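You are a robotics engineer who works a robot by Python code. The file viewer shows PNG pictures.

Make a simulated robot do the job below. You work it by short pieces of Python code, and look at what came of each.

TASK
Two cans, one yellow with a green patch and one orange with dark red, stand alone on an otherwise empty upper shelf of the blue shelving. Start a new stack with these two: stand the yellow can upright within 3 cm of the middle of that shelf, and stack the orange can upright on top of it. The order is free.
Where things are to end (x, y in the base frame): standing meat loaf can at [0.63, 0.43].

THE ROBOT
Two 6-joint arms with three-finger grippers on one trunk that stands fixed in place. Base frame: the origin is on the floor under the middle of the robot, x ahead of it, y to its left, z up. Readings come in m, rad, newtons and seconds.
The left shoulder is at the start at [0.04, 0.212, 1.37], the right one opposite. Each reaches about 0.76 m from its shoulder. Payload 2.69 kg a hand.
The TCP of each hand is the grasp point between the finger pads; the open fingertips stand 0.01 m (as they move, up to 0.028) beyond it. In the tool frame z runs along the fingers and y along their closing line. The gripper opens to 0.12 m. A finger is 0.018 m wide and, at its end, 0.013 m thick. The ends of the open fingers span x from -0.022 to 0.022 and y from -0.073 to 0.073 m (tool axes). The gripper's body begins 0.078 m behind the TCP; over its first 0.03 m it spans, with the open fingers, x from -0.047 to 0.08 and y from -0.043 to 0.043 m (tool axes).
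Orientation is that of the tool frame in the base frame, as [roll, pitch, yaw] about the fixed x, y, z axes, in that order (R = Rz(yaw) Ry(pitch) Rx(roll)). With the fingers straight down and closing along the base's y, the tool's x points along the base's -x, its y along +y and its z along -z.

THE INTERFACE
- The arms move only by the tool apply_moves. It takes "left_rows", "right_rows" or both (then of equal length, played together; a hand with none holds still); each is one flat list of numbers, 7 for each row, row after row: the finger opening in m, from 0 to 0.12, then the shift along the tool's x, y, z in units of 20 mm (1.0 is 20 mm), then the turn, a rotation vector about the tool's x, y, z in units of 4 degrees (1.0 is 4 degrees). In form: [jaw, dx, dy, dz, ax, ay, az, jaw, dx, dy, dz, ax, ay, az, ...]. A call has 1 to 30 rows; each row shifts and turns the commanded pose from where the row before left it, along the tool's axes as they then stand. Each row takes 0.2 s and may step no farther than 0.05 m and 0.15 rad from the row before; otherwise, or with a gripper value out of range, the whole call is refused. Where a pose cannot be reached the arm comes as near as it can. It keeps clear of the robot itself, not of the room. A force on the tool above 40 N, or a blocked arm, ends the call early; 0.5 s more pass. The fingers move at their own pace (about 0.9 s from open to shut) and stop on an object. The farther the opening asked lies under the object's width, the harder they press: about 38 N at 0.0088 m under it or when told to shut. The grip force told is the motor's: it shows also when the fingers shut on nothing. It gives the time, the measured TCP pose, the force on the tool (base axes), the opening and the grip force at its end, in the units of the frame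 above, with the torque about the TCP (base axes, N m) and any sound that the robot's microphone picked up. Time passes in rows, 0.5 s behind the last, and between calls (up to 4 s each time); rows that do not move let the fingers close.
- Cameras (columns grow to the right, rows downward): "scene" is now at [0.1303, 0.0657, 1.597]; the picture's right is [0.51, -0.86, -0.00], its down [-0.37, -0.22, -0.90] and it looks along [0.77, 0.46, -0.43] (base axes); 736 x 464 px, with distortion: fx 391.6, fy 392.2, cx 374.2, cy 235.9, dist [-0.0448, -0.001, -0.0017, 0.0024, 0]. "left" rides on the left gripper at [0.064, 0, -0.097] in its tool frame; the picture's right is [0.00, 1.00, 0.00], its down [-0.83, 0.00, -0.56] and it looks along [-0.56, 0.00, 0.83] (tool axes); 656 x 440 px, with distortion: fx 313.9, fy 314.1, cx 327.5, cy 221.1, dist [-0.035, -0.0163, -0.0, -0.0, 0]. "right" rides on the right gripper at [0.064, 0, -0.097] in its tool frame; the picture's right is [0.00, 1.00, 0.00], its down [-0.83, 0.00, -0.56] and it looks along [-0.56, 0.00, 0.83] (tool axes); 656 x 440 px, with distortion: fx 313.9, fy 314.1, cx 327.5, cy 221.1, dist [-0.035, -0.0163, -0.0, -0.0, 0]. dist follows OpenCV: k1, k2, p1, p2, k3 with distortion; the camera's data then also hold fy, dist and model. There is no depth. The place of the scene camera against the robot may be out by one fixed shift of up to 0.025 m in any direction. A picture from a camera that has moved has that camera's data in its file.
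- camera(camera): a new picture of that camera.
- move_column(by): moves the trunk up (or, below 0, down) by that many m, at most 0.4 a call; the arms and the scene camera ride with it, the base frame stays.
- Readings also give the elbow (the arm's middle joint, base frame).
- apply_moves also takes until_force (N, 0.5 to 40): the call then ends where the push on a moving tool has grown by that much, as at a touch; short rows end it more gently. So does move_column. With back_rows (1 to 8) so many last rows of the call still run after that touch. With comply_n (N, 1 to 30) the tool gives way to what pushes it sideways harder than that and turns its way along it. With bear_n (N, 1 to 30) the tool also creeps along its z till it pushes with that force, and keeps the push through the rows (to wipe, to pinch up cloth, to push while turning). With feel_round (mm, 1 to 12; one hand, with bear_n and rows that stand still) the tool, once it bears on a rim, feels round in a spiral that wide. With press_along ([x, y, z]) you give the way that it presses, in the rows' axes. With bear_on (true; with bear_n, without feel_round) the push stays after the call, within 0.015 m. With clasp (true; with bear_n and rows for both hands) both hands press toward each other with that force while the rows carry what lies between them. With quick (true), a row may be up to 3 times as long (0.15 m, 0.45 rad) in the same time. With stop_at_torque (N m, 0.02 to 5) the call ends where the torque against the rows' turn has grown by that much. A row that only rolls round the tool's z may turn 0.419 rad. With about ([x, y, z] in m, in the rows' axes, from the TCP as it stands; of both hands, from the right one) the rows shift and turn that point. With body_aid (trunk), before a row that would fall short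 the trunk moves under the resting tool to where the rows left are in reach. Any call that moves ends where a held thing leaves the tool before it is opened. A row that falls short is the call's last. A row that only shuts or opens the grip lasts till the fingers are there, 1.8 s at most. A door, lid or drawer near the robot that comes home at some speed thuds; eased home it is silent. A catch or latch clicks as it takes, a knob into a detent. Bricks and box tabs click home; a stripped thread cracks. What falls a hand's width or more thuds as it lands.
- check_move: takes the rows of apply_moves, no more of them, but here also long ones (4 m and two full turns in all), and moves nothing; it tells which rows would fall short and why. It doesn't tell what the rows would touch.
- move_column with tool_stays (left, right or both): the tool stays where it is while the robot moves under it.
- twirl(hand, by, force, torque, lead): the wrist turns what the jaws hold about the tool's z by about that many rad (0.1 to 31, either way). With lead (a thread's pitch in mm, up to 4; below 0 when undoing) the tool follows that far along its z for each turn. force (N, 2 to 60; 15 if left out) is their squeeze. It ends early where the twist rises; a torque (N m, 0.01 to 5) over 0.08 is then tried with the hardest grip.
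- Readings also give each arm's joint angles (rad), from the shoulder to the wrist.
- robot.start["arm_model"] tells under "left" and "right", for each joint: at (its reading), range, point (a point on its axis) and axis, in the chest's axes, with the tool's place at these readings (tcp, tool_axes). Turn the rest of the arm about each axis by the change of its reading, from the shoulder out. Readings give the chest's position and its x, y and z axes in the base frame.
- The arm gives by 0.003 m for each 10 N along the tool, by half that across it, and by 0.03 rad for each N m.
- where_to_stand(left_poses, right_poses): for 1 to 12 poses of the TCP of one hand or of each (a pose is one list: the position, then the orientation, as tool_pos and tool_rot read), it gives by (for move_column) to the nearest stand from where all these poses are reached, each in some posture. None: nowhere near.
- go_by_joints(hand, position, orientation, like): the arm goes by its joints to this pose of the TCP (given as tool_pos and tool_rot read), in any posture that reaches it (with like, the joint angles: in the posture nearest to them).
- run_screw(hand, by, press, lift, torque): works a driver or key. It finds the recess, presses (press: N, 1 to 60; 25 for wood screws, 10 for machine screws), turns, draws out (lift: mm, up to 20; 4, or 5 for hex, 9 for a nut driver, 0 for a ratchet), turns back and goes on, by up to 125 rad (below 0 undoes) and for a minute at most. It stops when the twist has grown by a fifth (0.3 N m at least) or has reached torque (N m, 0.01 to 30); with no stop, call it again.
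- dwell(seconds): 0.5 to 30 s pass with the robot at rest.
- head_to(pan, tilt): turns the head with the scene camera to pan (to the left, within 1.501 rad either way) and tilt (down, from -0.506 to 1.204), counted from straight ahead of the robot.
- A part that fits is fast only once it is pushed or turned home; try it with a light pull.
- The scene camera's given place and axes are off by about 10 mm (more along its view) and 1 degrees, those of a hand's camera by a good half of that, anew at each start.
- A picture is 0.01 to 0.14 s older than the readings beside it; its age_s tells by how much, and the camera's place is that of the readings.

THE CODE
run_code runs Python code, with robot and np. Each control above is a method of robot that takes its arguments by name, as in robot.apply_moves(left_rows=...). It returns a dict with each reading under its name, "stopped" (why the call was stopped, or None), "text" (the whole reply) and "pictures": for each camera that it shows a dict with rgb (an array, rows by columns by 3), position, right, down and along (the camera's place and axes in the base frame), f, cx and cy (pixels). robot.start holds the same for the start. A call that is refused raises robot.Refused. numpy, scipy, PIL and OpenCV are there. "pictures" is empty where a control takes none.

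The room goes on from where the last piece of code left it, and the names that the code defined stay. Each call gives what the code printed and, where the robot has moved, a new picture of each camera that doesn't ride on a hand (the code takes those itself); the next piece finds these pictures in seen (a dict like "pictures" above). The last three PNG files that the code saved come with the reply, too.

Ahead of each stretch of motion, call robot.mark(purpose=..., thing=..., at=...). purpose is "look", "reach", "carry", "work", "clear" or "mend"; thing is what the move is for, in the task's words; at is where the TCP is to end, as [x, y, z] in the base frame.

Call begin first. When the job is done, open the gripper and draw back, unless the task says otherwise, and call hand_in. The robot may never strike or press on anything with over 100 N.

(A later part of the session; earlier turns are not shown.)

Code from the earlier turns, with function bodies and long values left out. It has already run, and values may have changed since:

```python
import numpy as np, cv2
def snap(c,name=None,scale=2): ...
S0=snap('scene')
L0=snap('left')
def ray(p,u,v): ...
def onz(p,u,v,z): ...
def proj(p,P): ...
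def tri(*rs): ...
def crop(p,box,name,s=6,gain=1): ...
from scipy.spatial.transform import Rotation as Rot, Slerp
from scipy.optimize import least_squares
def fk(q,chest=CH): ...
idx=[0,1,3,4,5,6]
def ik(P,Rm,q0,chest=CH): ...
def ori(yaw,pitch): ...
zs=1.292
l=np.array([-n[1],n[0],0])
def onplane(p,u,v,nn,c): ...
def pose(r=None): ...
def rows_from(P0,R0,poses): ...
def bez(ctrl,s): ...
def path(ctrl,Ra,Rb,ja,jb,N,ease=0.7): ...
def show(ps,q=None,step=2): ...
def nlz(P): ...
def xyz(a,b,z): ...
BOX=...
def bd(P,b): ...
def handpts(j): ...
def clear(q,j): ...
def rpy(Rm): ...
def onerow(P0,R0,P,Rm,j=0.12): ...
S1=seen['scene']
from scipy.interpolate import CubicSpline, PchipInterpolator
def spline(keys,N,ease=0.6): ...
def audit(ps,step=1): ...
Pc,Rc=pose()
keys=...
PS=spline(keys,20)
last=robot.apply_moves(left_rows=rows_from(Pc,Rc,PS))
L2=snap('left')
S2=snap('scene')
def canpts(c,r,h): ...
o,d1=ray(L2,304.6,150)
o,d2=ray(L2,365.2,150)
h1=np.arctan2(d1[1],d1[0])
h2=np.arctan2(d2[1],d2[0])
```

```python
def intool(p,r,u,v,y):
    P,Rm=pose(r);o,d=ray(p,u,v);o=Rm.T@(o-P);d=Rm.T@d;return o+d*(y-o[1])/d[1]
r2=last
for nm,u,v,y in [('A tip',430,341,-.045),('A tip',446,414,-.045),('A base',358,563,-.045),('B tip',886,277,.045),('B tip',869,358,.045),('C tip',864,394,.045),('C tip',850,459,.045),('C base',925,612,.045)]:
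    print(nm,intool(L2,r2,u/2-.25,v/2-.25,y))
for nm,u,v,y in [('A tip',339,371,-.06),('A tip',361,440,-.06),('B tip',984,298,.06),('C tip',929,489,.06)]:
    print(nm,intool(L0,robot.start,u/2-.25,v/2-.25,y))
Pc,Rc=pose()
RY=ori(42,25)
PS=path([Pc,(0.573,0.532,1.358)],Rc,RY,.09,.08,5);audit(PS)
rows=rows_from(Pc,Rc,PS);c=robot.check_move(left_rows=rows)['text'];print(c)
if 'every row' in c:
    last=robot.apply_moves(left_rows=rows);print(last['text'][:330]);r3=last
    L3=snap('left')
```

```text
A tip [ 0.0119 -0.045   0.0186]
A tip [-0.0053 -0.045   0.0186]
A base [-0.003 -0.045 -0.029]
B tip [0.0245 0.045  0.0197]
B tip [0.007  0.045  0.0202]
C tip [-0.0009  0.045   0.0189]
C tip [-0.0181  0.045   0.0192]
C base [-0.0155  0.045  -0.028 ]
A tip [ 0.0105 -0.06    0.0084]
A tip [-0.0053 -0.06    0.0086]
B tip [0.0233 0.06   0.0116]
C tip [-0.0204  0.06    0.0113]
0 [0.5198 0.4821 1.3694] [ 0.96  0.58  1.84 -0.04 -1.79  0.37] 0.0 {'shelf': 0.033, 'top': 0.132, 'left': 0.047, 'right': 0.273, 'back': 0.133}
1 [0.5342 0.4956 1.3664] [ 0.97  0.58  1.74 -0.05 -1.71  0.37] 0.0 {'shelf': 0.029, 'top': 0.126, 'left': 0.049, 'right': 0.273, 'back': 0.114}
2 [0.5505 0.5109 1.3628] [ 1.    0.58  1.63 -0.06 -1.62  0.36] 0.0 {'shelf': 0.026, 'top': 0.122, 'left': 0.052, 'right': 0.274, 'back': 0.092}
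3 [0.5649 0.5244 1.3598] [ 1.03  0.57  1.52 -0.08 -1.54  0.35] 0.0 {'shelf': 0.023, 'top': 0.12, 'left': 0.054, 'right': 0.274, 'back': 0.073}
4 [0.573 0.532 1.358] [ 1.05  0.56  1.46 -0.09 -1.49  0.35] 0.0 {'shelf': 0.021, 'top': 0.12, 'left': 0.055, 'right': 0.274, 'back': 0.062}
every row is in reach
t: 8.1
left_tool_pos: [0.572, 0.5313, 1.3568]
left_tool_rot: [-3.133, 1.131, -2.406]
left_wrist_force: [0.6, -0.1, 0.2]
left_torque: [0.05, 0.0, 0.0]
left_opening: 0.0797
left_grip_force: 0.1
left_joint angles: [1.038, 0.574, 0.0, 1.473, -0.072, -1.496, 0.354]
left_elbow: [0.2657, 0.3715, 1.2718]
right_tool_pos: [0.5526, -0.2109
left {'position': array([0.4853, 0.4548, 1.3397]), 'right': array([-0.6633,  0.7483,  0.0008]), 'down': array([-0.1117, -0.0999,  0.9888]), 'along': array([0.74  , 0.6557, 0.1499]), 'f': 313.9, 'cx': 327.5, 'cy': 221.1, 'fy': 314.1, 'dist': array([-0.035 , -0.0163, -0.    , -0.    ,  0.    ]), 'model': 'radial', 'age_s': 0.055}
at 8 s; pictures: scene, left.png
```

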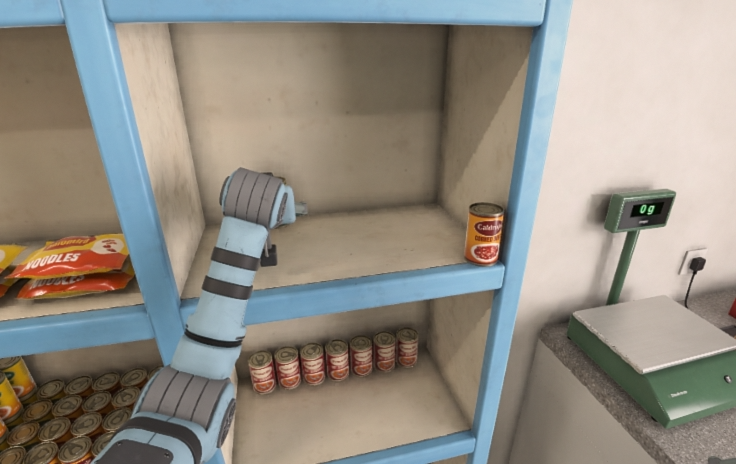

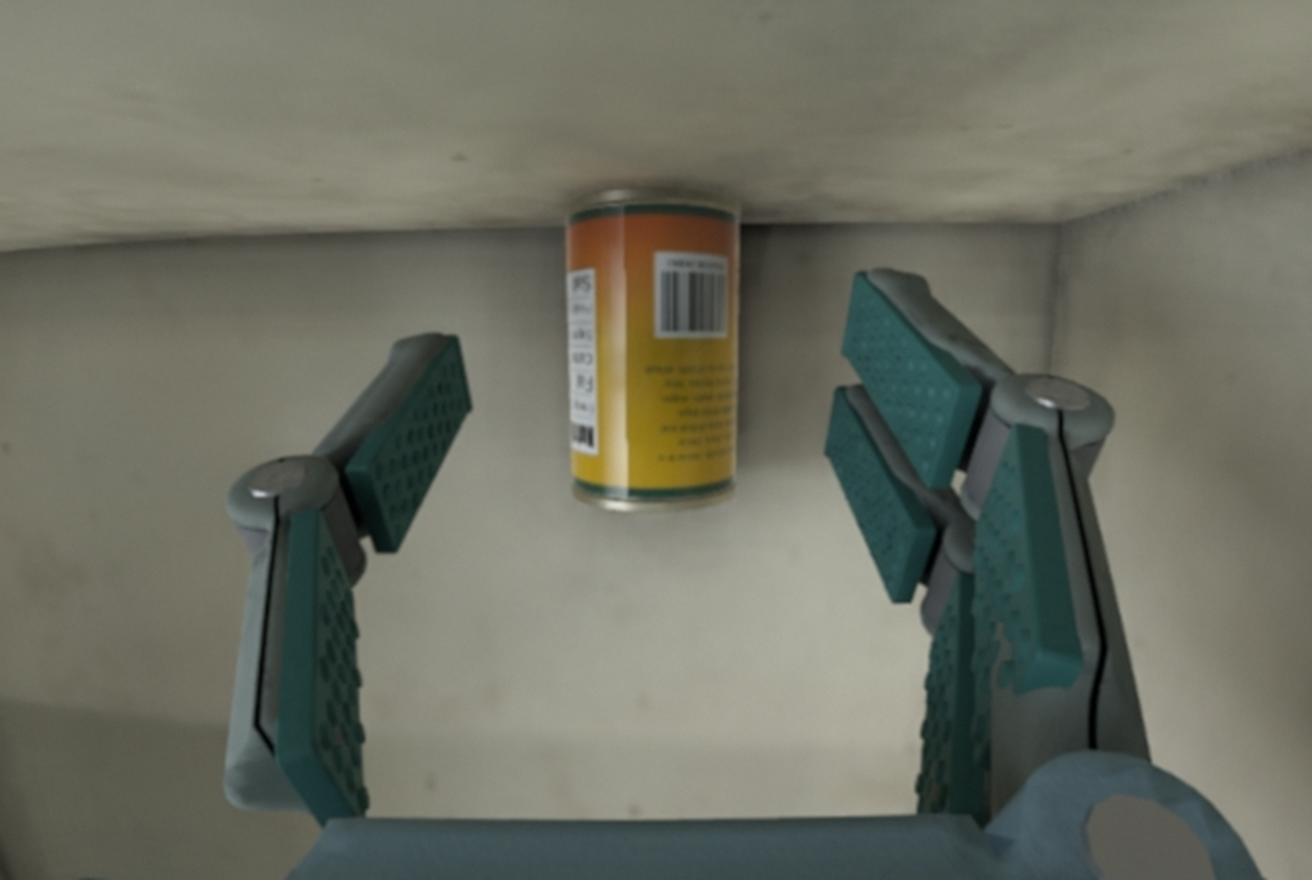

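```python
crop(L3,(270,80,390,265),'a.png',6)
def bearing(p,u,v):
    o,d=ray(p,u,v);return np.arctan2(d[1],d[0])
def slope(p,u,v):
    o,d=ray(p,u,v);return d[2]/np.linalg.norm(d[:2])
def canres(x,p,ul,ur,v,vb,vt):
    cx,cy,z0,r,h=x;o=p['position'];D=np.hypot(cx-o[0],cy-o[1]);b=np.arctan2(cy-o[1],cx-o[0]);a=np.arcsin(r/D);um=(ul+ur)/2
    return [b-a-bearing(p,ul,v),b+a-bearing(p,ur,v),(z0-o[2])/(D-r)-slope(p,um,vb),(z0+h-o[2])/(D-r)-slope(p,um,vt)]
def edges(p,v,u0,u1):
    a=p['rgb'][v-2:v+3,u0:u1].astype(float).mean(0);s=a[:,0]-a[:,2];return dict(zip(range(u0,u1),s.round().astype(int).tolist()))
print(edges(L2,122,300,310),edges(L2,122,360,370));print(edges(L3,125,279,289),edges(L3,125,365,375))
s=least_squares(lambda x:np.r_[canres(x,L2,304.0,365.3,122,99.8,210.2),canres(x,L3,282.5,370.3,125,93.5,256.2)],[.62,.58,1.3,.026,.085]);print(s.x,s.fun*314,nlz(s.x[:3]))
for p,u,v in [(L2,400,111),(L2,250,114.5),(L3,400,111.5),(L3,250,114)]:
    print(nlz(onz(p,u,v,s.x[2])))
t=tri(ray(L2,485.5,110),ray(L3,529.5,111));print(t,nlz(t[0]))
print(tri(ray(L2,335,121.5),ray(L3,327,125.5)),tri(ray(L2,335,150.5),ray(L3,327.5,168.5)))
t=tri(ray(L2,327,335.5),ray(L3,317,405));print('wall spot',t,nlz(t[0]))
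```

```text
{300: 8, 301: 9, 302: 12, 303: 21, 304: 35, 305: 52, 306: 64, 307: 72, 308: 78, 309: 80} {360: 52, 361: 54, 362: 50, 363: 43, 364: 32, 365: 21, 366: 13, 367: 10, 368: 8, 369: 8}
{279: 8, 280: 9, 281: 12, 282: 20, 283: 33, 284: 47, 285: 59, 286: 67, 287: 72, 288: 75} {365: 42, 366: 39, 367: 35, 368: 28, 369: 21, 370: 14, 371: 10, 372: 8, 373: 8, 374: 8}
[0.6259 0.5785 1.3002 0.0253 0.0829] [ 0.3604 -0.0474  0.8009  0.2486 -0.2551  0.0387 -0.5294 -0.1643] [[ 0.8517 -0.0323  1.3002]]
[[0.8707 0.0237 1.3002]]
[[ 0.8742 -0.1123  1.3002]]
[[0.8758 0.0136 1.3002]]
[[ 0.878  -0.085   1.3002]]
(array([0.5569, 0.7028, 1.2965]), [np.float64(0.0003469604208312758), np.float64(0.0003469604208314259)]) [[0.8906 0.1044 1.2965]]
(array([0.5732, 0.5326, 1.3224]), [np.float64(7.737918797369945e-05), np.float64(7.737918797377076e-05)]) (array([0.6025, 0.5585, 1.3373]), [np.float64(0.00012131601086048043), np.float64(0.00012131601086044972)])
wall spot (array([0.658 , 0.5964, 1.5226]), [np.float64(3.5274402372768644e-05), np.float64(3.5274402372741064e-05)]) [[ 0.8871 -0.0423  1.5226]]
at 8 s; pictures: a.png
```

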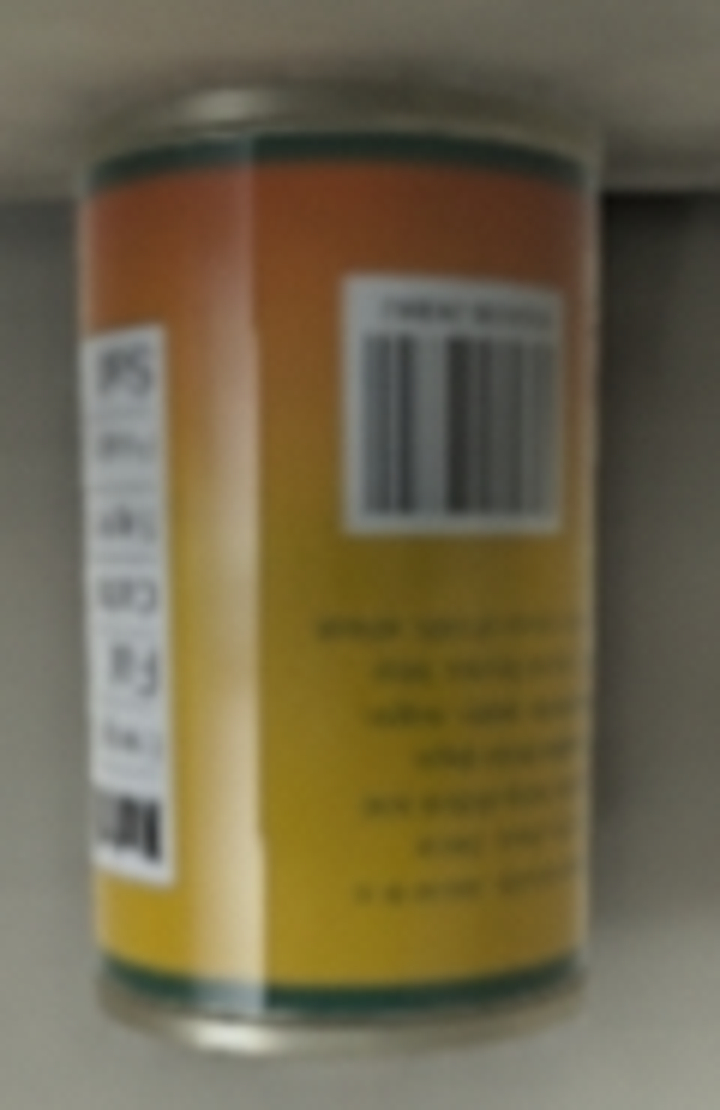

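```python
BOX['shelf']=((0.603,-0.38,1.25),(0.88,0.105,1.300))
YC=s.x.copy()
G=np.array([0.6180,0.5713,1.355])
Pc,Rc=PS[-1][0],PS[-1][1]
PS=path([Pc,G],Rc,RY,.08,.072,5)+[(G,RY,.040),(G,RY,.040)]
audit(PS[-3:-2])
rows=rows_from(Pc,Rc,PS);c=robot.check_move(left_rows=rows)['text'];print(c)
if 'every row' in c:
    robot.mark(purpose='reach',thing='yellow can',at=G.tolist())
    last=robot.apply_moves(left_rows=rows);print(last['stopped'],last['text'][:330]);r4=last
    L4=snap('left')
```

```text
0 [0.618  0.5713 1.355 ] [ 1.23  0.54  1.02 -0.13 -1.2   0.3 ] 0.0 {'shelf': 0.011, 'top': 0.122, 'left': 0.048, 'right': 0.274, 'back': 0.003}
every row is in reach
None t: 10.8
left_tool_pos: [0.6187, 0.5707, 1.3525]
left_tool_rot: [-3.136, 1.13, -2.4]
left_wrist_force: [0.1, -0.4, -0.2]
left_mean force: [-0.14, -0.03, 0.19]
left_torque: [-0.02, -0.01, -0.01]
left_opening: 0.0526
left_grip_force: 38.0
left_joint angles: [1.222, 0.539, 0.0, 1.035, -0.129, -1.211, 0.304]
left_elbow: [0.2874, 0.36
left {'position': array([0.532 , 0.4926, 1.3352]), 'right': array([-0.668 ,  0.7442,  0.002 ]), 'down': array([-0.1083, -0.0999,  0.9891]), 'along': array([0.7362, 0.6604, 0.1473]), 'f': 313.9, 'cx': 327.5, 'cy': 221.1, 'fy': 314.1, 'dist': array([-0.035 , -0.0163, -0.    , -0.    ,  0.    ]), 'model': 'radial', 'age_s': 0.025}
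at 11 s; pictures: scene, left.png
```

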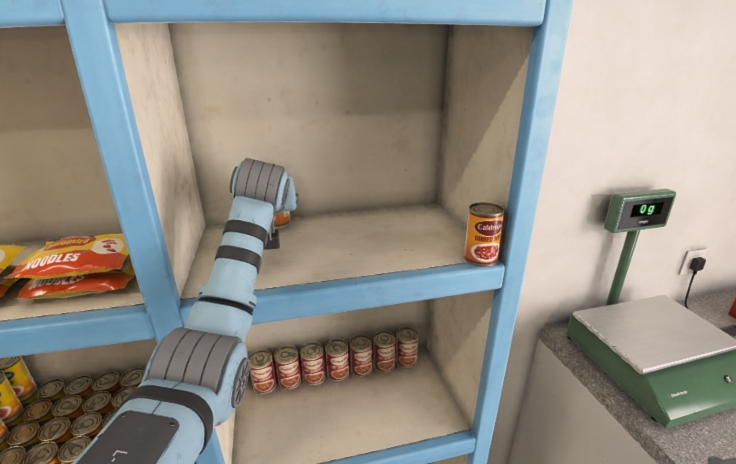

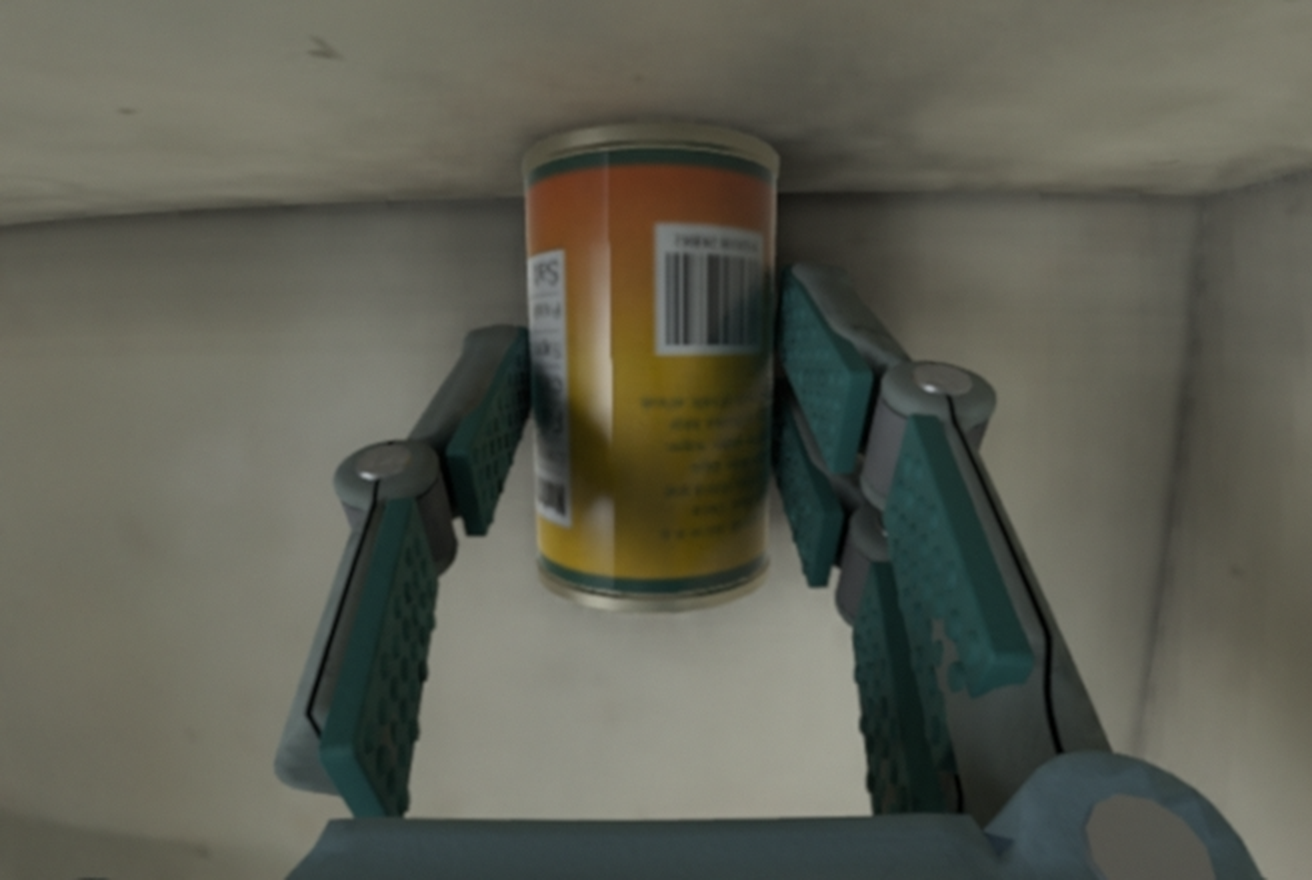

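```python
print(edges(L4,105,259,269),edges(L4,105,383,393))
s=least_squares(lambda x:np.r_[canres(x,L2,304.0,365.3,122,99.8,210.2),canres(x,L3,282.5,370.3,125,93.5,256.2),canres(x,L4,262.7,388.5,105,61,305.8)],[.62,.58,1.3,.026,.085]);print(s.x,s.fun*314)
def fitr(p,ul,ur,v,vb,vt,r,x0):
    s=least_squares(lambda x:canres([x[0],x[1],x[2],r,x[3]],p,ul,ur,v,vb,vt),list(x0)+[.085]);return s.x
for r in(.0255,.026,.0265):
    x=fitr(L4,262.7,388.5,105,61,305.8,r,[.62,.58,1.3]);print(r,x,np.linalg.norm(x[:2]-pose()[0][:2]))
crop(L4,(220,50,440,320),'a.png',4,1.6)
```

```text
{259: 5, 260: 7, 261: 11, 262: 20, 263: 32, 264: 43, 265: 52, 266: 58, 267: 62, 268: 65} {383: 29, 384: 27, 385: 26, 386: 23, 387: 19, 388: 14, 389: 9, 390: 6, 391: 6, 392: 6}
[0.6371 0.587  1.2967 0.0269 0.0887] [-1.0791 -0.8198 -0.1782  1.335  -1.4535 -2.0372 -1.4153 -1.86    1.518
  1.8749  1.0073  0.6269]
0.0255 [0.6325 0.5818 1.2982 0.0846] 0.017704576376970843
0.026 [0.6344 0.5836 1.2974 0.0863] 0.02033687862291624
0.0265 [0.6364 0.5853 1.2967 0.0879] 0.02296974339911053
at 11 s; pictures: a.png
```

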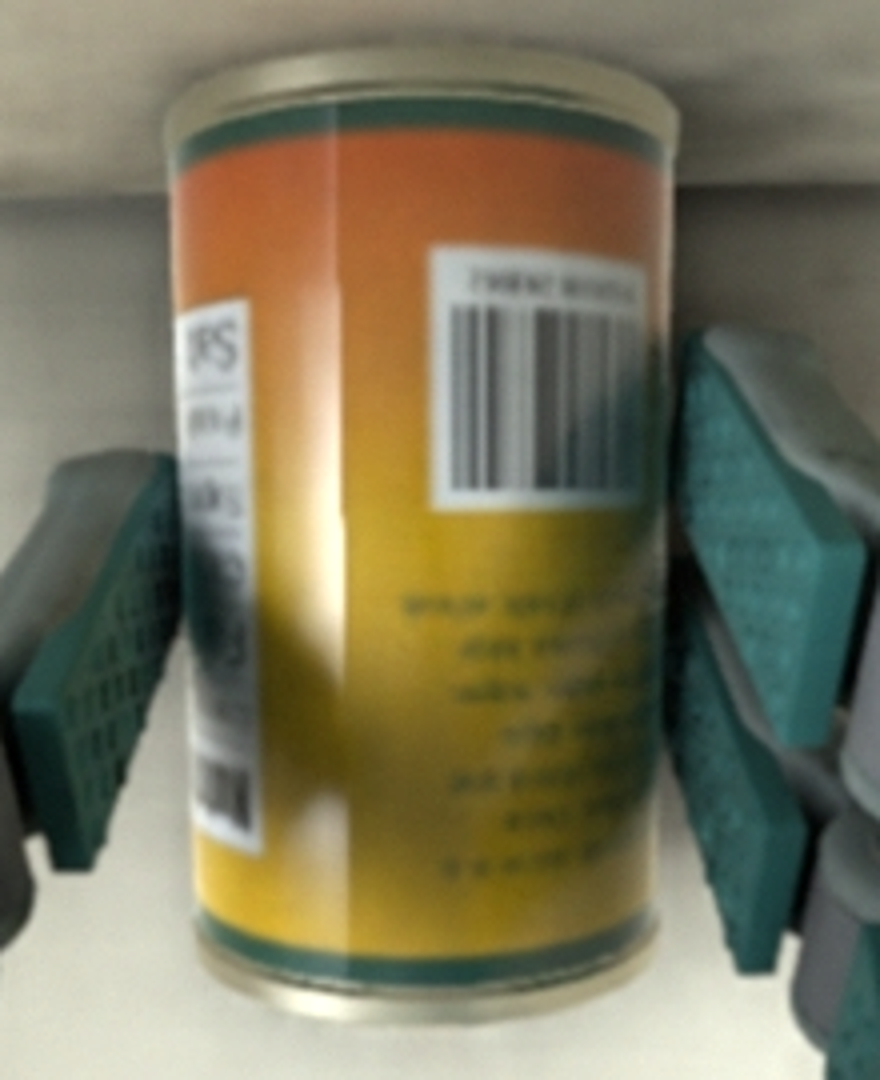

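```python
def brief(r):
    print(r['stopped'],{k:v for k,v in r.items() if k.startswith('left') and 'allow' not in k or 'sound' in k or 'hear' in k})
    print([x for x in r['text'].split('\n') if not x.startswith(('left','right','chest','trunk','head'))])
def go(ps,start=None,**kw):
    global last
    Pc,Rc=start or pose();rows=rows_from(Pc,Rc,ps);c=robot.check_move(left_rows=rows)['text']
    if 'every row' not in c: raise Exception(c)
    last=robot.apply_moves(left_rows=rows,**kw);brief(last);return last
Pc,Rc=pose();zg=Pc[2]
RP=Rot.from_euler('z',-22,degrees=True).as_matrix()@Rc
TP=np.array([0.611,0.423,zg])
PS=path([Pc,Pc+[-0.02,-0.02,0.022],TP+[0,0.03,0.02],TP+[0,0,0.008]],Rc,RP,.04,.04,12,0.85);audit(PS,3)
robot.mark(purpose='carry',thing='yellow can',at=TP.tolist())
r5=go(PS);L5=snap('left')
```

```text
0 [0.617  0.5688 1.3544] [ 1.22  0.54  1.04 -0.12 -1.21  0.3 ] 0.0 {'shelf': 0.011, 'top': 0.122, 'left': 0.048, 'right': 0.29, 'back': 0.006}
3 [0.6087 0.5403 1.3654] [ 1.17  0.55  1.22 -0.01 -1.33  0.24] 0.0 {'shelf': 0.022, 'top': 0.111, 'left': 0.05, 'right': 0.278, 'back': 0.029}
6 [0.6081 0.479  1.3691] [ 1.1   0.51  1.43  0.06 -1.45  0.21] 0.0 {'shelf': 0.025, 'top': 0.109, 'left': 0.076, 'right': 0.239, 'back': 0.069}
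9 [0.6107 0.4324 1.3634] [ 1.06  0.46  1.54  0.11 -1.5   0.18] 0.0 {'shelf': 0.02, 'top': 0.12, 'left': 0.096, 'right': 0.206, 'back': 0.098}
11 [0.611  0.423  1.3605] [ 1.04  0.46  1.56  0.14 -1.5   0.18] 0.0 {'shelf': 0.017, 'top': 0.124, 'left': 0.097, 'right': 0.199, 'back': 0.104}
None {'left_tool_pos': [0.6103, 0.4243, 1.3616], 'left_tool_rot': [3.132, 1.131, -2.799], 'left_wrist_force': [-0.4, 0.4, -1.7], 'left_torque': [-0.01, 0.04, 0.06], 'left_opening': 0.0526, 'left_grip_force': 38.4, 'left_joint angles': [1.038, 0.461, 0.0, 1.574, 0.141, -1.508, 0.173], 'left_elbow': [0.2775, 0.3451, 1.2628]}
['t: 13.5']
left {'position': array([0.5022, 0.3838, 1.3431]), 'right': array([-0.3439,  0.9389,  0.0094]), 'down': array([-0.1386, -0.0606,  0.9885]), 'along': array([0.9287, 0.3386, 0.151 ]), 'f': 313.9, 'cx': 327.5, 'cy': 221.1, 'fy': 314.1, 'dist': array([-0.035 , -0.0163, -0.    , -0.    ,  0.    ]), 'model': 'radial', 'age_s': 0.046}
at 14 s; pictures: scene, left.png
```

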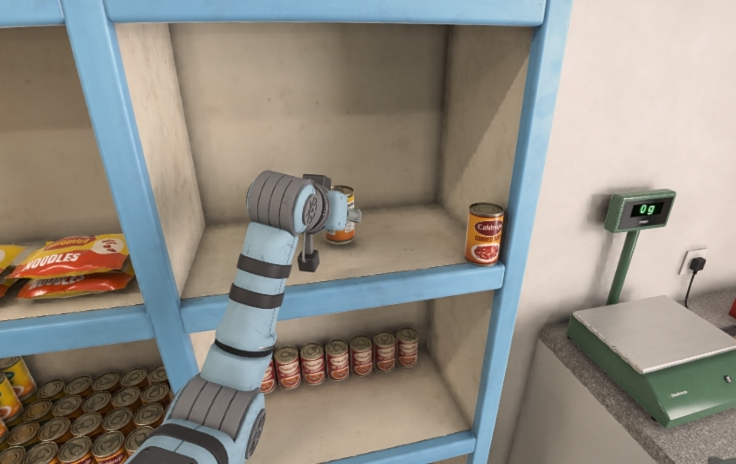

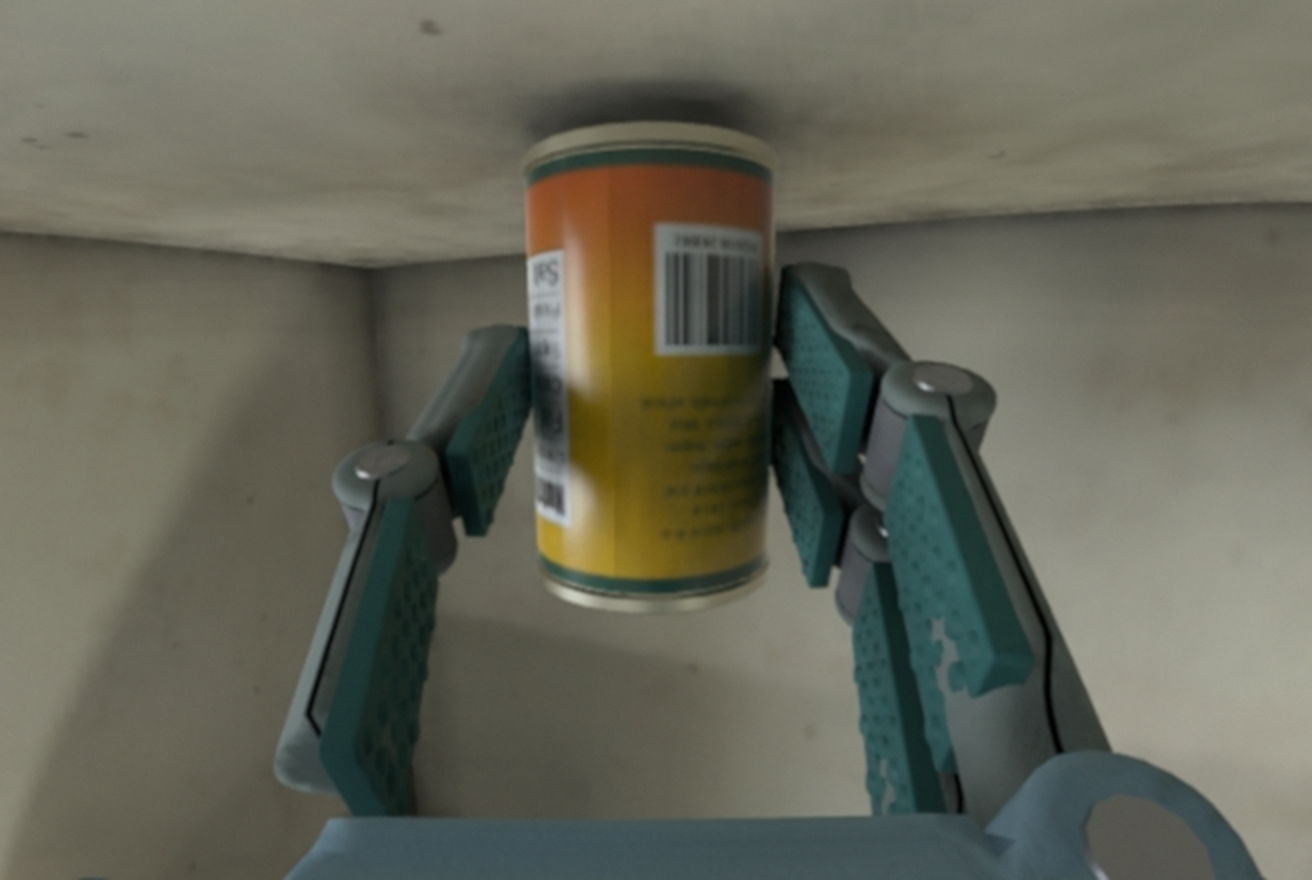

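```python
Pc,Rc=pose()
PS=[(Pc+[0,0,-d],Rc,.04) for d in (0.003,0.006,0.008,0.0095,0.011,0.012)]
r6=go(PS,until_force=3.0);L6=snap('left')
```

```text
stopped in row 5 (left hand): the force on the tool changed by as much as was asked; the commanded pose now lies on the row's line, as far along as the tool got {'left_tool_pos': [0.6098, 0.425, 1.353], 'left_tool_rot': [3.132, 1.132, -2.796], 'left_wrist_force': [-0.6, 0.6, -1.5], 'left_torque': [-0.01, 0.02, -0.03], 'left_opening': 0.0526, 'left_grip_force': 37.2, 'left_joint angles': [1.014, 0.468, 0.0, 1.583, 0.147, -1.494, 0.183], 'left_elbow': [0.2767, 0.3421, 1.2577]}
['t: 15.1', "stopped in row 5 (left hand): the force on the tool changed by as much as was asked; the commanded pose now lies on the row's line, as far along as the tool got"]
left {'position': array([0.5021, 0.3856, 1.3364]), 'right': array([-0.3436,  0.9391,  0.0071]), 'down': array([-0.1393, -0.0585,  0.9885]), 'along': array([0.9287, 0.3387, 0.1509]), 'f': 313.9, 'cx': 327.5, 'cy': 221.1, 'fy': 314.1, 'dist': array([-0.035 , -0.0163, -0.    , -0.    ,  0.    ]), 'model': 'radial', 'age_s': 0.028}
at 15 s; pictures: scene, left.png
```

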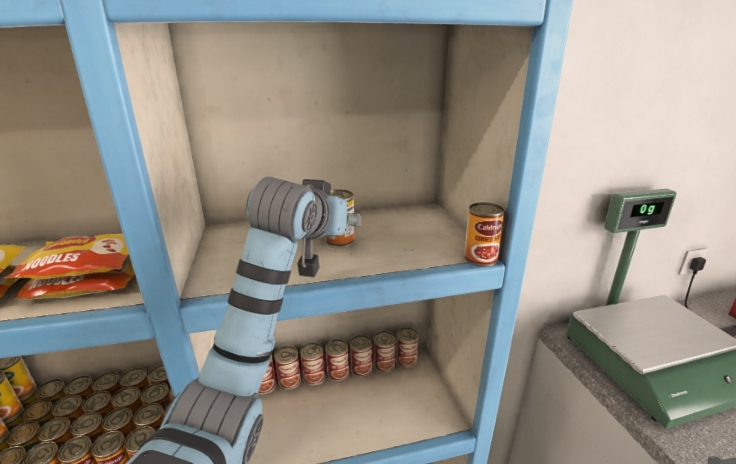

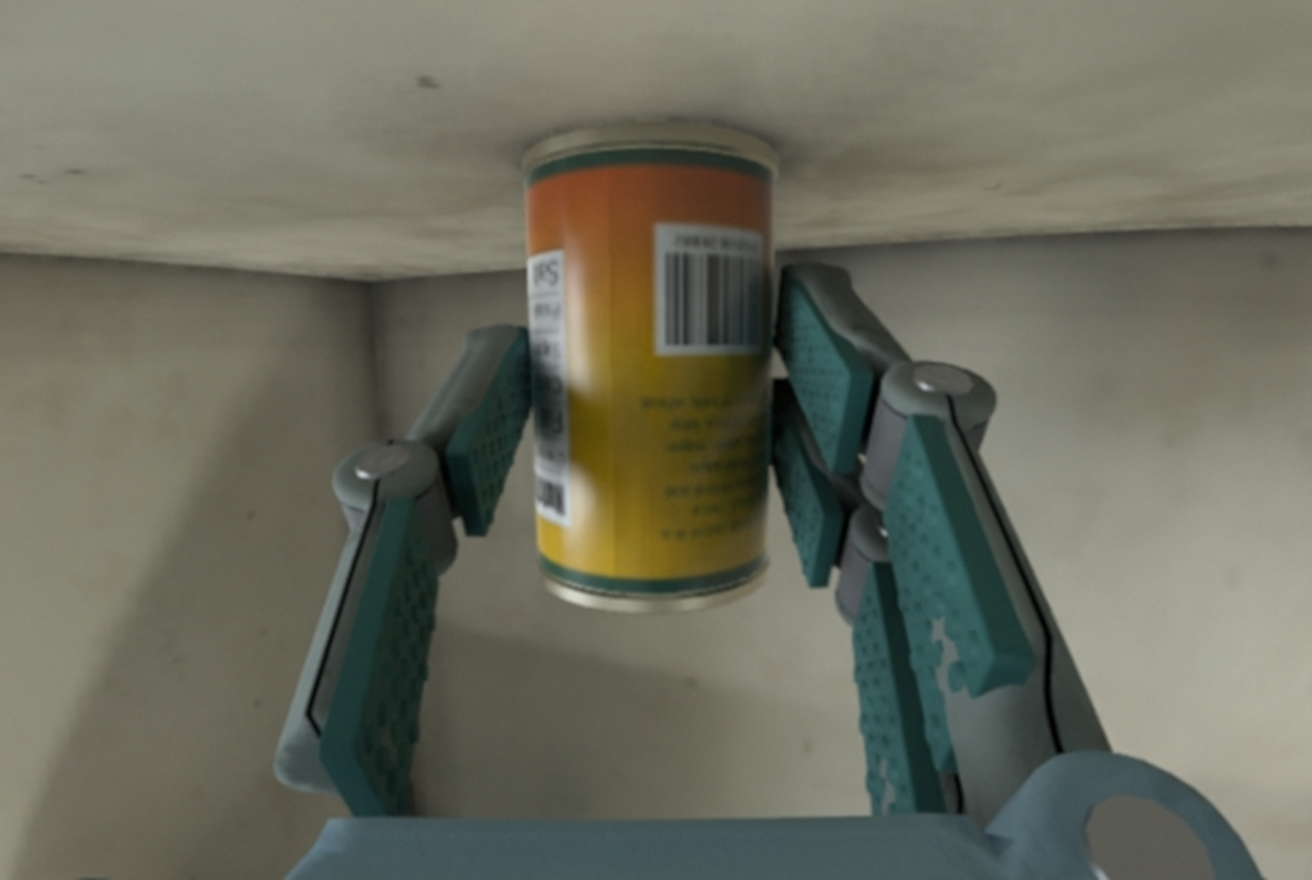

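```python
Pc,Rc=pose();PY,RYP=Pc.copy(),Rc.copy()
YC=fitr(L6,262.5,387.8,105,61,305.8,.026,[.63,.43,1.3]);print('yellow',YC)
def hd(y): return np.array([np.cos(np.radians(y)),np.sin(np.radians(y)),0])
OC=np.array([0.685,0.203,1.36]);RO=ori(-31,25)
Pb=Pc-0.058*hd(20)+[0,0,0.008]
keys=[(Pc,Rc,.085),(Pc-0.03*hd(20)+[0,0,.004],Rc,.085),(Pb+[0,-0.012,0],ori(15,25),.085),((0.56,0.335,1.364),ori(-6,25),.082),(OC-0.11*hd(-31),RO,.08)]
PS=spline(keys,17)
audit(PS,2)
print([round(float(np.linalg.norm((P+handpts(j)@R.T)[:,:2]-YC[:2],axis=1).min()-.0265-.013),3) for P,R,j in PS])
print(robot.check_move(left_rows=rows_from(Pc,Rc,PS))['text'])
```

```text
yellow [0.6316 0.4322 1.2989 0.0868]
0 [0.5988 0.4215 1.3546] [ 1.    0.47  1.64  0.15 -1.54  0.2 ] 0.0 {'shelf': 0.011, 'top': 0.133, 'left': 0.097, 'right': 0.186, 'back': 0.104}
2 [0.5705 0.4082 1.3586] [ 0.95  0.51  1.8   0.21 -1.64  0.24] 0.0 {'shelf': 0.015, 'top': 0.141, 'left': 0.099, 'right': 0.196, 'back': 0.133}
4 [0.5509 0.3858 1.3619] [ 0.91  0.58  1.92  0.37 -1.69  0.27] 0.0 {'shelf': 0.025, 'top': 0.148, 'left': 0.097, 'right': 0.194, 'back': 0.159}
6 [0.5484 0.3621 1.3637] [ 0.9   0.62  1.94  0.54 -1.65  0.24] 0.0 {'shelf': 0.031, 'top': 0.147, 'left': 0.092, 'right': 0.181, 'back': 0.174}
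8 [0.5583 0.3384 1.3641] [ 0.92  0.62  1.88  0.68 -1.6   0.14] 0.0 {'shelf': 0.027, 'top': 0.14, 'left': 0.086, 'right': 0.16, 'back': 0.182}
10 [0.5697 0.3141 1.3633] [ 0.95  0.59  1.79  0.79 -1.56  0.02] 0.0 {'shelf': 0.023, 'top': 0.133, 'left': 0.082, 'right': 0.139, 'back': 0.19}
12 [0.579  0.291  1.3621] [ 0.98  0.55  1.71  0.88 -1.54 -0.1 ] 0.0 {'shelf': 0.02, 'top': 0.129, 'left': 0.083, 'right': 0.122, 'back': 0.201}
14 [0.5862 0.272  1.3608] [ 1.01  0.51  1.63  0.94 -1.53 -0.2 ] 0.0 {'shelf': 0.018, 'top': 0.126, 'left': 0.086, 'right': 0.111, 'back': 0.208}
16 [0.5907 0.2597 1.36  ] [ 1.03  0.49  1.57  0.97 -1.53 -0.27] 0.0 {'shelf': 0.016, 'top': 0.124, 'left': 0.089, 'right': 0.106, 'back': 0.211}
[0.015, 0.017, 0.023, 0.025, 0.024, 0.021, 0.017, 0.015, 0.017, 0.024, 0.036, 0.038, 0.041, 0.045, 0.051, 0.054, 0.057]
every row is in reach
at 15 s; pictures: scene
```

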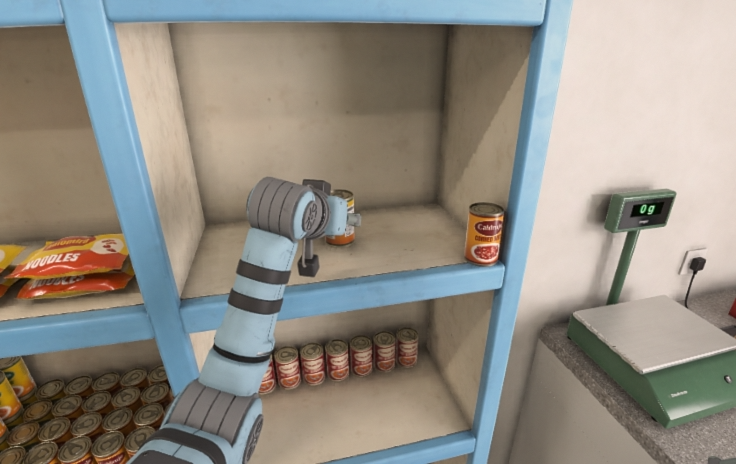

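```python
robot.mark(purpose='clear',thing='yellow can',at=PS[3][0].tolist())
r7=go([(Pc,Rc,.085)]+PS[:4]);L7=snap('left','l7');S7=robot.camera(camera='scene')['pictures']['scene']
robot.mark(purpose='reach',thing='orange can',at=[0.677,0.208,1.355])
r8=go(PS[4:]);L8=snap('left')
```

```text
None {'left_tool_pos': [0.5595, 0.3996, 1.3613], 'left_tool_rot': [3.136, 1.138, -2.862], 'left_wrist_force': [0.6, 0.0, 0.4], 'left_torque': [0.02, 0.01, -0.01], 'left_opening': 0.0851, 'left_grip_force': 0.2, 'left_joint angles': [0.923, 0.55, 0.0, 1.88, 0.283, -1.676, 0.257], 'left_elbow': [0.2546, 0.3632, 1.244]}
['t: 16.8']
left {'position': array([0.4478, 0.3641, 1.3431]), 'right': array([-0.2772,  0.9608,  0.0061]), 'down': array([-0.147 , -0.0486,  0.988 ]), 'along': array([0.9496, 0.2729, 0.1547]), 'f': 313.9, 'cx': 327.5, 'cy': 221.1, 'fy': 314.1, 'dist': array([-0.035 , -0.0163, -0.    , -0.    ,  0.    ]), 'model': 'radial', 'age_s': 0.053}
None {'left_tool_pos': [0.5894, 0.2565, 1.3599], 'left_tool_rot': [-3.13, 1.13, 2.602], 'left_wrist_force': [0.1, -0.2, 0.8], 'left_torque': [0.06, -0.02, -0.04], 'left_opening': 0.0792, 'left_grip_force': 0.1, 'left_joint angles': [1.03, 0.487, 0.0, 1.58, 0.981, -1.543, -0.262], 'left_elbow': [0.2731, 0.3499, 1.2593]}
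['t: 19.8']
left {'position': array([0.4896, 0.3165, 1.3429]), 'right': array([0.525 , 0.8511, 0.    ]), 'down': array([-0.128 ,  0.079 ,  0.9886]), 'along': array([ 0.8414, -0.5191,  0.1504]), 'f': 313.9, 'cx': 327.5, 'cy': 221.1, 'fy': 314.1, 'dist': array([-0.035 , -0.0163, -0.    , -0.    ,  0.    ]), 'model': 'radial', 'age_s': 0.039}
at 20 s; pictures: scene, l7.png, left.png
```

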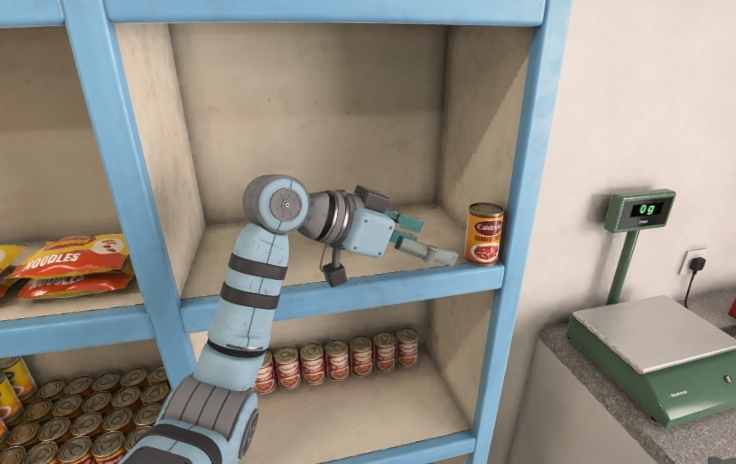

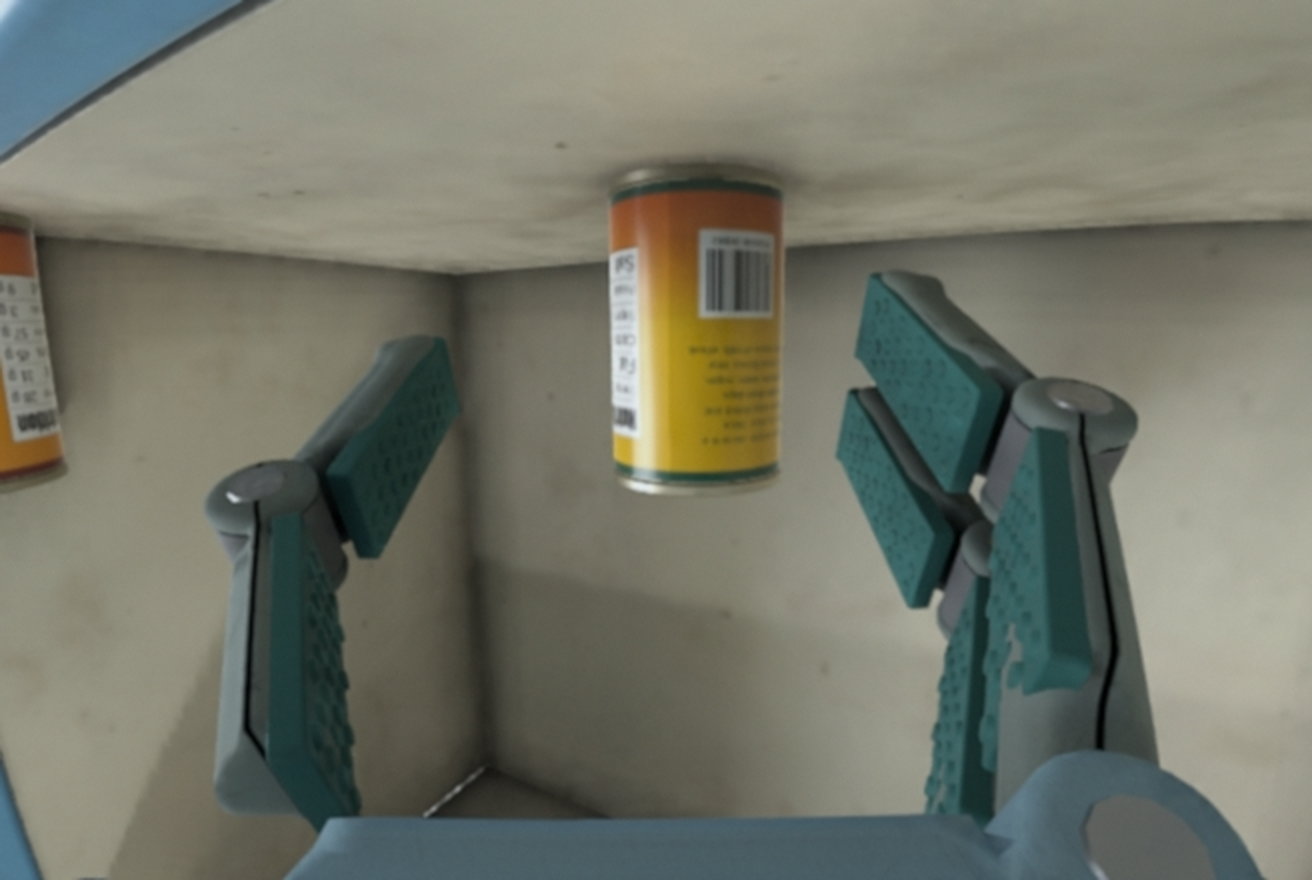

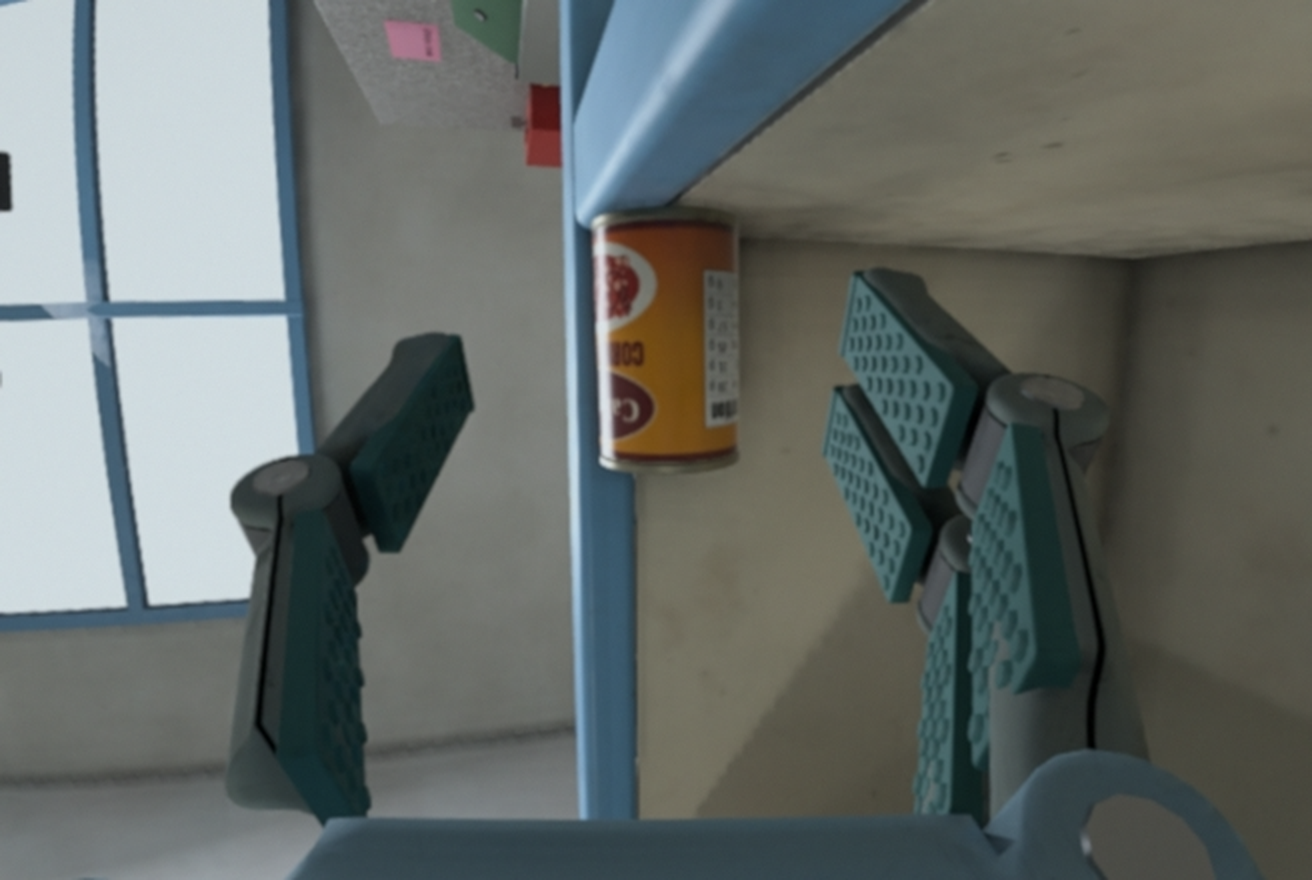

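```python
crop(L8,(270,90,390,250),'a.png',6,1.3)
print(edges(L8,118,292,302),edges(L8,118,364,374),edges(L7,110,300,310),edges(L7,110,387,397))
print('yellow',fitr(L7,304.7,392,110,82.5,247.8,.026,[.63,.43,1.3]))
print('yellow first',fitr(L3,282.5,369.5,125,93.5,256.2,.026,[.63,.58,1.3]),fitr(L2,304,364.8,122,99.8,210.2,.026,[.63,.58,1.3]))
O=fitr(L8,296.3,369.3,118,103.5,237,.026,[.68,.2,1.3]);print('orange',O,nlz(O[:3]))
def cross2(a,b):
    (o1,d1),(o2,d2)=a,b;t=np.linalg.solve(np.stack([d1[:2],-d2[:2]],1),(o2-o1)[:2]);return o1+d1*t[0]
def tang(p,u,v,c):
    o,d=ray(p,u,v);d=d[:2]/np.linalg.norm(d[:2]);w=c[:2]-o[:2];return d[0]*w[1]-d[1]*w[0]
print('tangent L7',tang(L7,24.5,175,O))
for nm,a,b in [('post/wall',ray(L8,317.5,260),ray(S2,508,200)),('post/wall L7',ray(L8,317.5,260),ray(L7,10,408)),('beam corner',ray(L8,290,111),ray(S2,504,265.5))]:
    X=cross2(a,b);print(nm,X,nlz(X))
X=onplane(L8,284.5,260,l,-0.38);print('post front',X,nlz(X))
print('scene top',onz(S2,486,208.5,1.386))
```

```text
{292: -32, 293: -27, 294: -19, 295: -8, 296: 3, 297: 8, 298: 6, 299: 2, 300: 3, 301: 11} {364: 26, 365: 23, 366: 20, 367: 17, 368: 14, 369: 12, 370: 10, 371: 10, 372: 9, 373: 9} {300: 21, 301: 21, 302: 23, 303: 31, 304: 45, 305: 62, 306: 77, 307: 86, 308: 92, 309: 96} {387: 48, 388: 45, 389: 42, 390: 38, 391: 33, 392: 27, 393: 24, 394: 22, 395: 22, 396: 22}
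yellow [0.6326 0.4305 1.2974 0.0874]
yellow first [0.6319 0.5835 1.2987 0.0863] [0.6322 0.5836 1.2979 0.0858]
orange [0.6895 0.1976 1.2991 0.086 ] [[ 0.6278 -0.347   1.2991]]
tangent L7 -0.027407349647128557
post/wall [0.7014 0.1761 1.4143] [[ 0.6209 -0.3706  1.4143]]
post/wall L7 [0.7464 0.1462 1.4295] [[ 0.6317 -0.4235  1.4295]]
beam corner [0.684  0.1633 1.2962] [[ 0.5996 -0.3674  1.2962]]
post front [0.6892 0.1506 1.4152] [[ 0.5944 -0.38    1.4152]]
scene top [0.6697 0.199  1.386 ]
at 20 s; pictures: a.png
```

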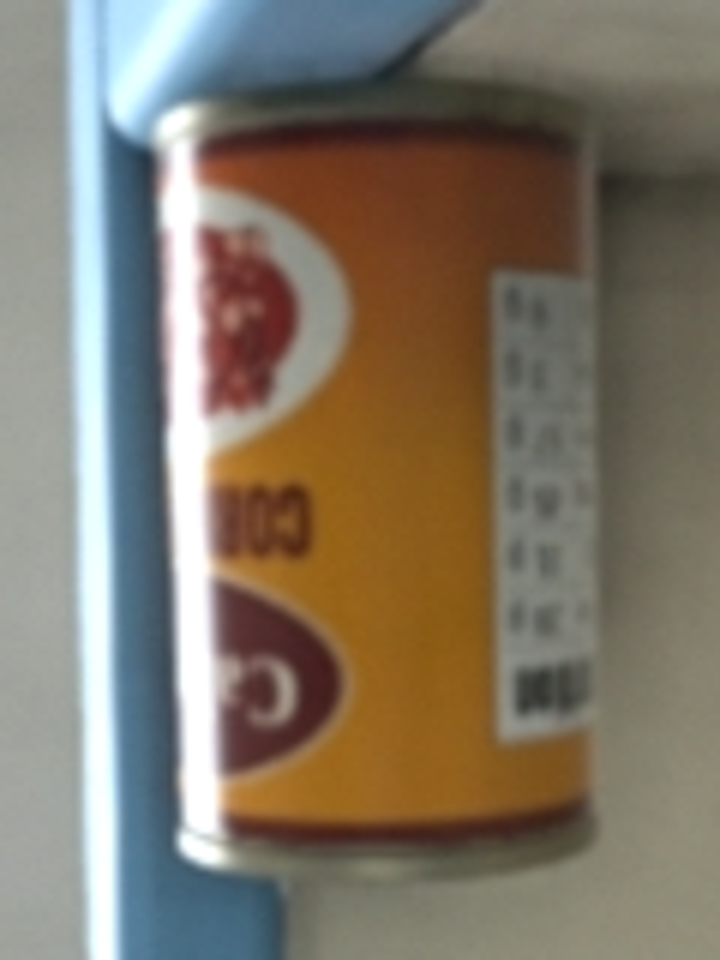

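```python
Pc,Rc=pose();RO=ori(-35,25)
G=np.r_[O[:2],1.355]-0.012*hd(-35)
PS=path([Pc,G-0.05*hd(-35),G],Rc,RO,.079,.073,8,0.9);audit(PS,3)
robot.mark(purpose='reach',thing='orange can',at=G.tolist())
r9=go(PS);L9=snap('left')
```

```text
0 [0.5944 0.2541 1.3594] [ 1.04  0.47  1.55  0.96 -1.54 -0.28] 0.0 {'shelf': 0.016, 'top': 0.123, 'left': 0.094, 'right': 0.101, 'back': 0.212}
3 [0.6366 0.2318 1.3562] [ 1.14  0.35  1.31  0.87 -1.47 -0.43] 0.0 {'shelf': 0.012, 'top': 0.123, 'left': 0.123, 'right': 0.055, 'back': 0.199}
6 [0.6755 0.2074 1.355 ] [ 1.26  0.25  1.03  0.81 -1.37 -0.57] 0.0 {'shelf': 0.011, 'top': 0.122, 'left': 0.151, 'right': 0.019, 'back': 0.189}
7 [0.6797 0.2045 1.355 ] [ 1.28  0.24  0.99  0.81 -1.35 -0.58] 0.0 {'shelf': 0.011, 'top': 0.122, 'left': 0.154, 'right': 0.016, 'back': 0.188}
None {'left_tool_pos': [0.6794, 0.2057, 1.3551], 'left_tool_rot': [-3.135, 1.136, 2.538], 'left_wrist_force': [0.1, 0.0, 0.0], 'left_torque': [-0.01, -0.01, -0.03], 'left_opening': 0.0735, 'left_grip_force': 0.0, 'left_joint angles': [1.271, 0.244, 0.0, 1.011, 0.806, -1.358, -0.571], 'left_elbow': [0.3217, 0.2852, 1.3153]}
['t: 22.0']
left {'position': array([0.586 , 0.2699, 1.3389]), 'right': array([0.5728, 0.8197, 0.    ]), 'down': array([-0.1273,  0.0889,  0.9878]), 'along': array([ 0.8098, -0.5658,  0.1552]), 'f': 313.9, 'cx': 327.5, 'cy': 221.1, 'fy': 314.1, 'dist': array([-0.035 , -0.0163, -0.    , -0.    ,  0.    ]), 'model': 'radial', 'age_s': 0.038}
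at 22 s; pictures: scene, left.png
```

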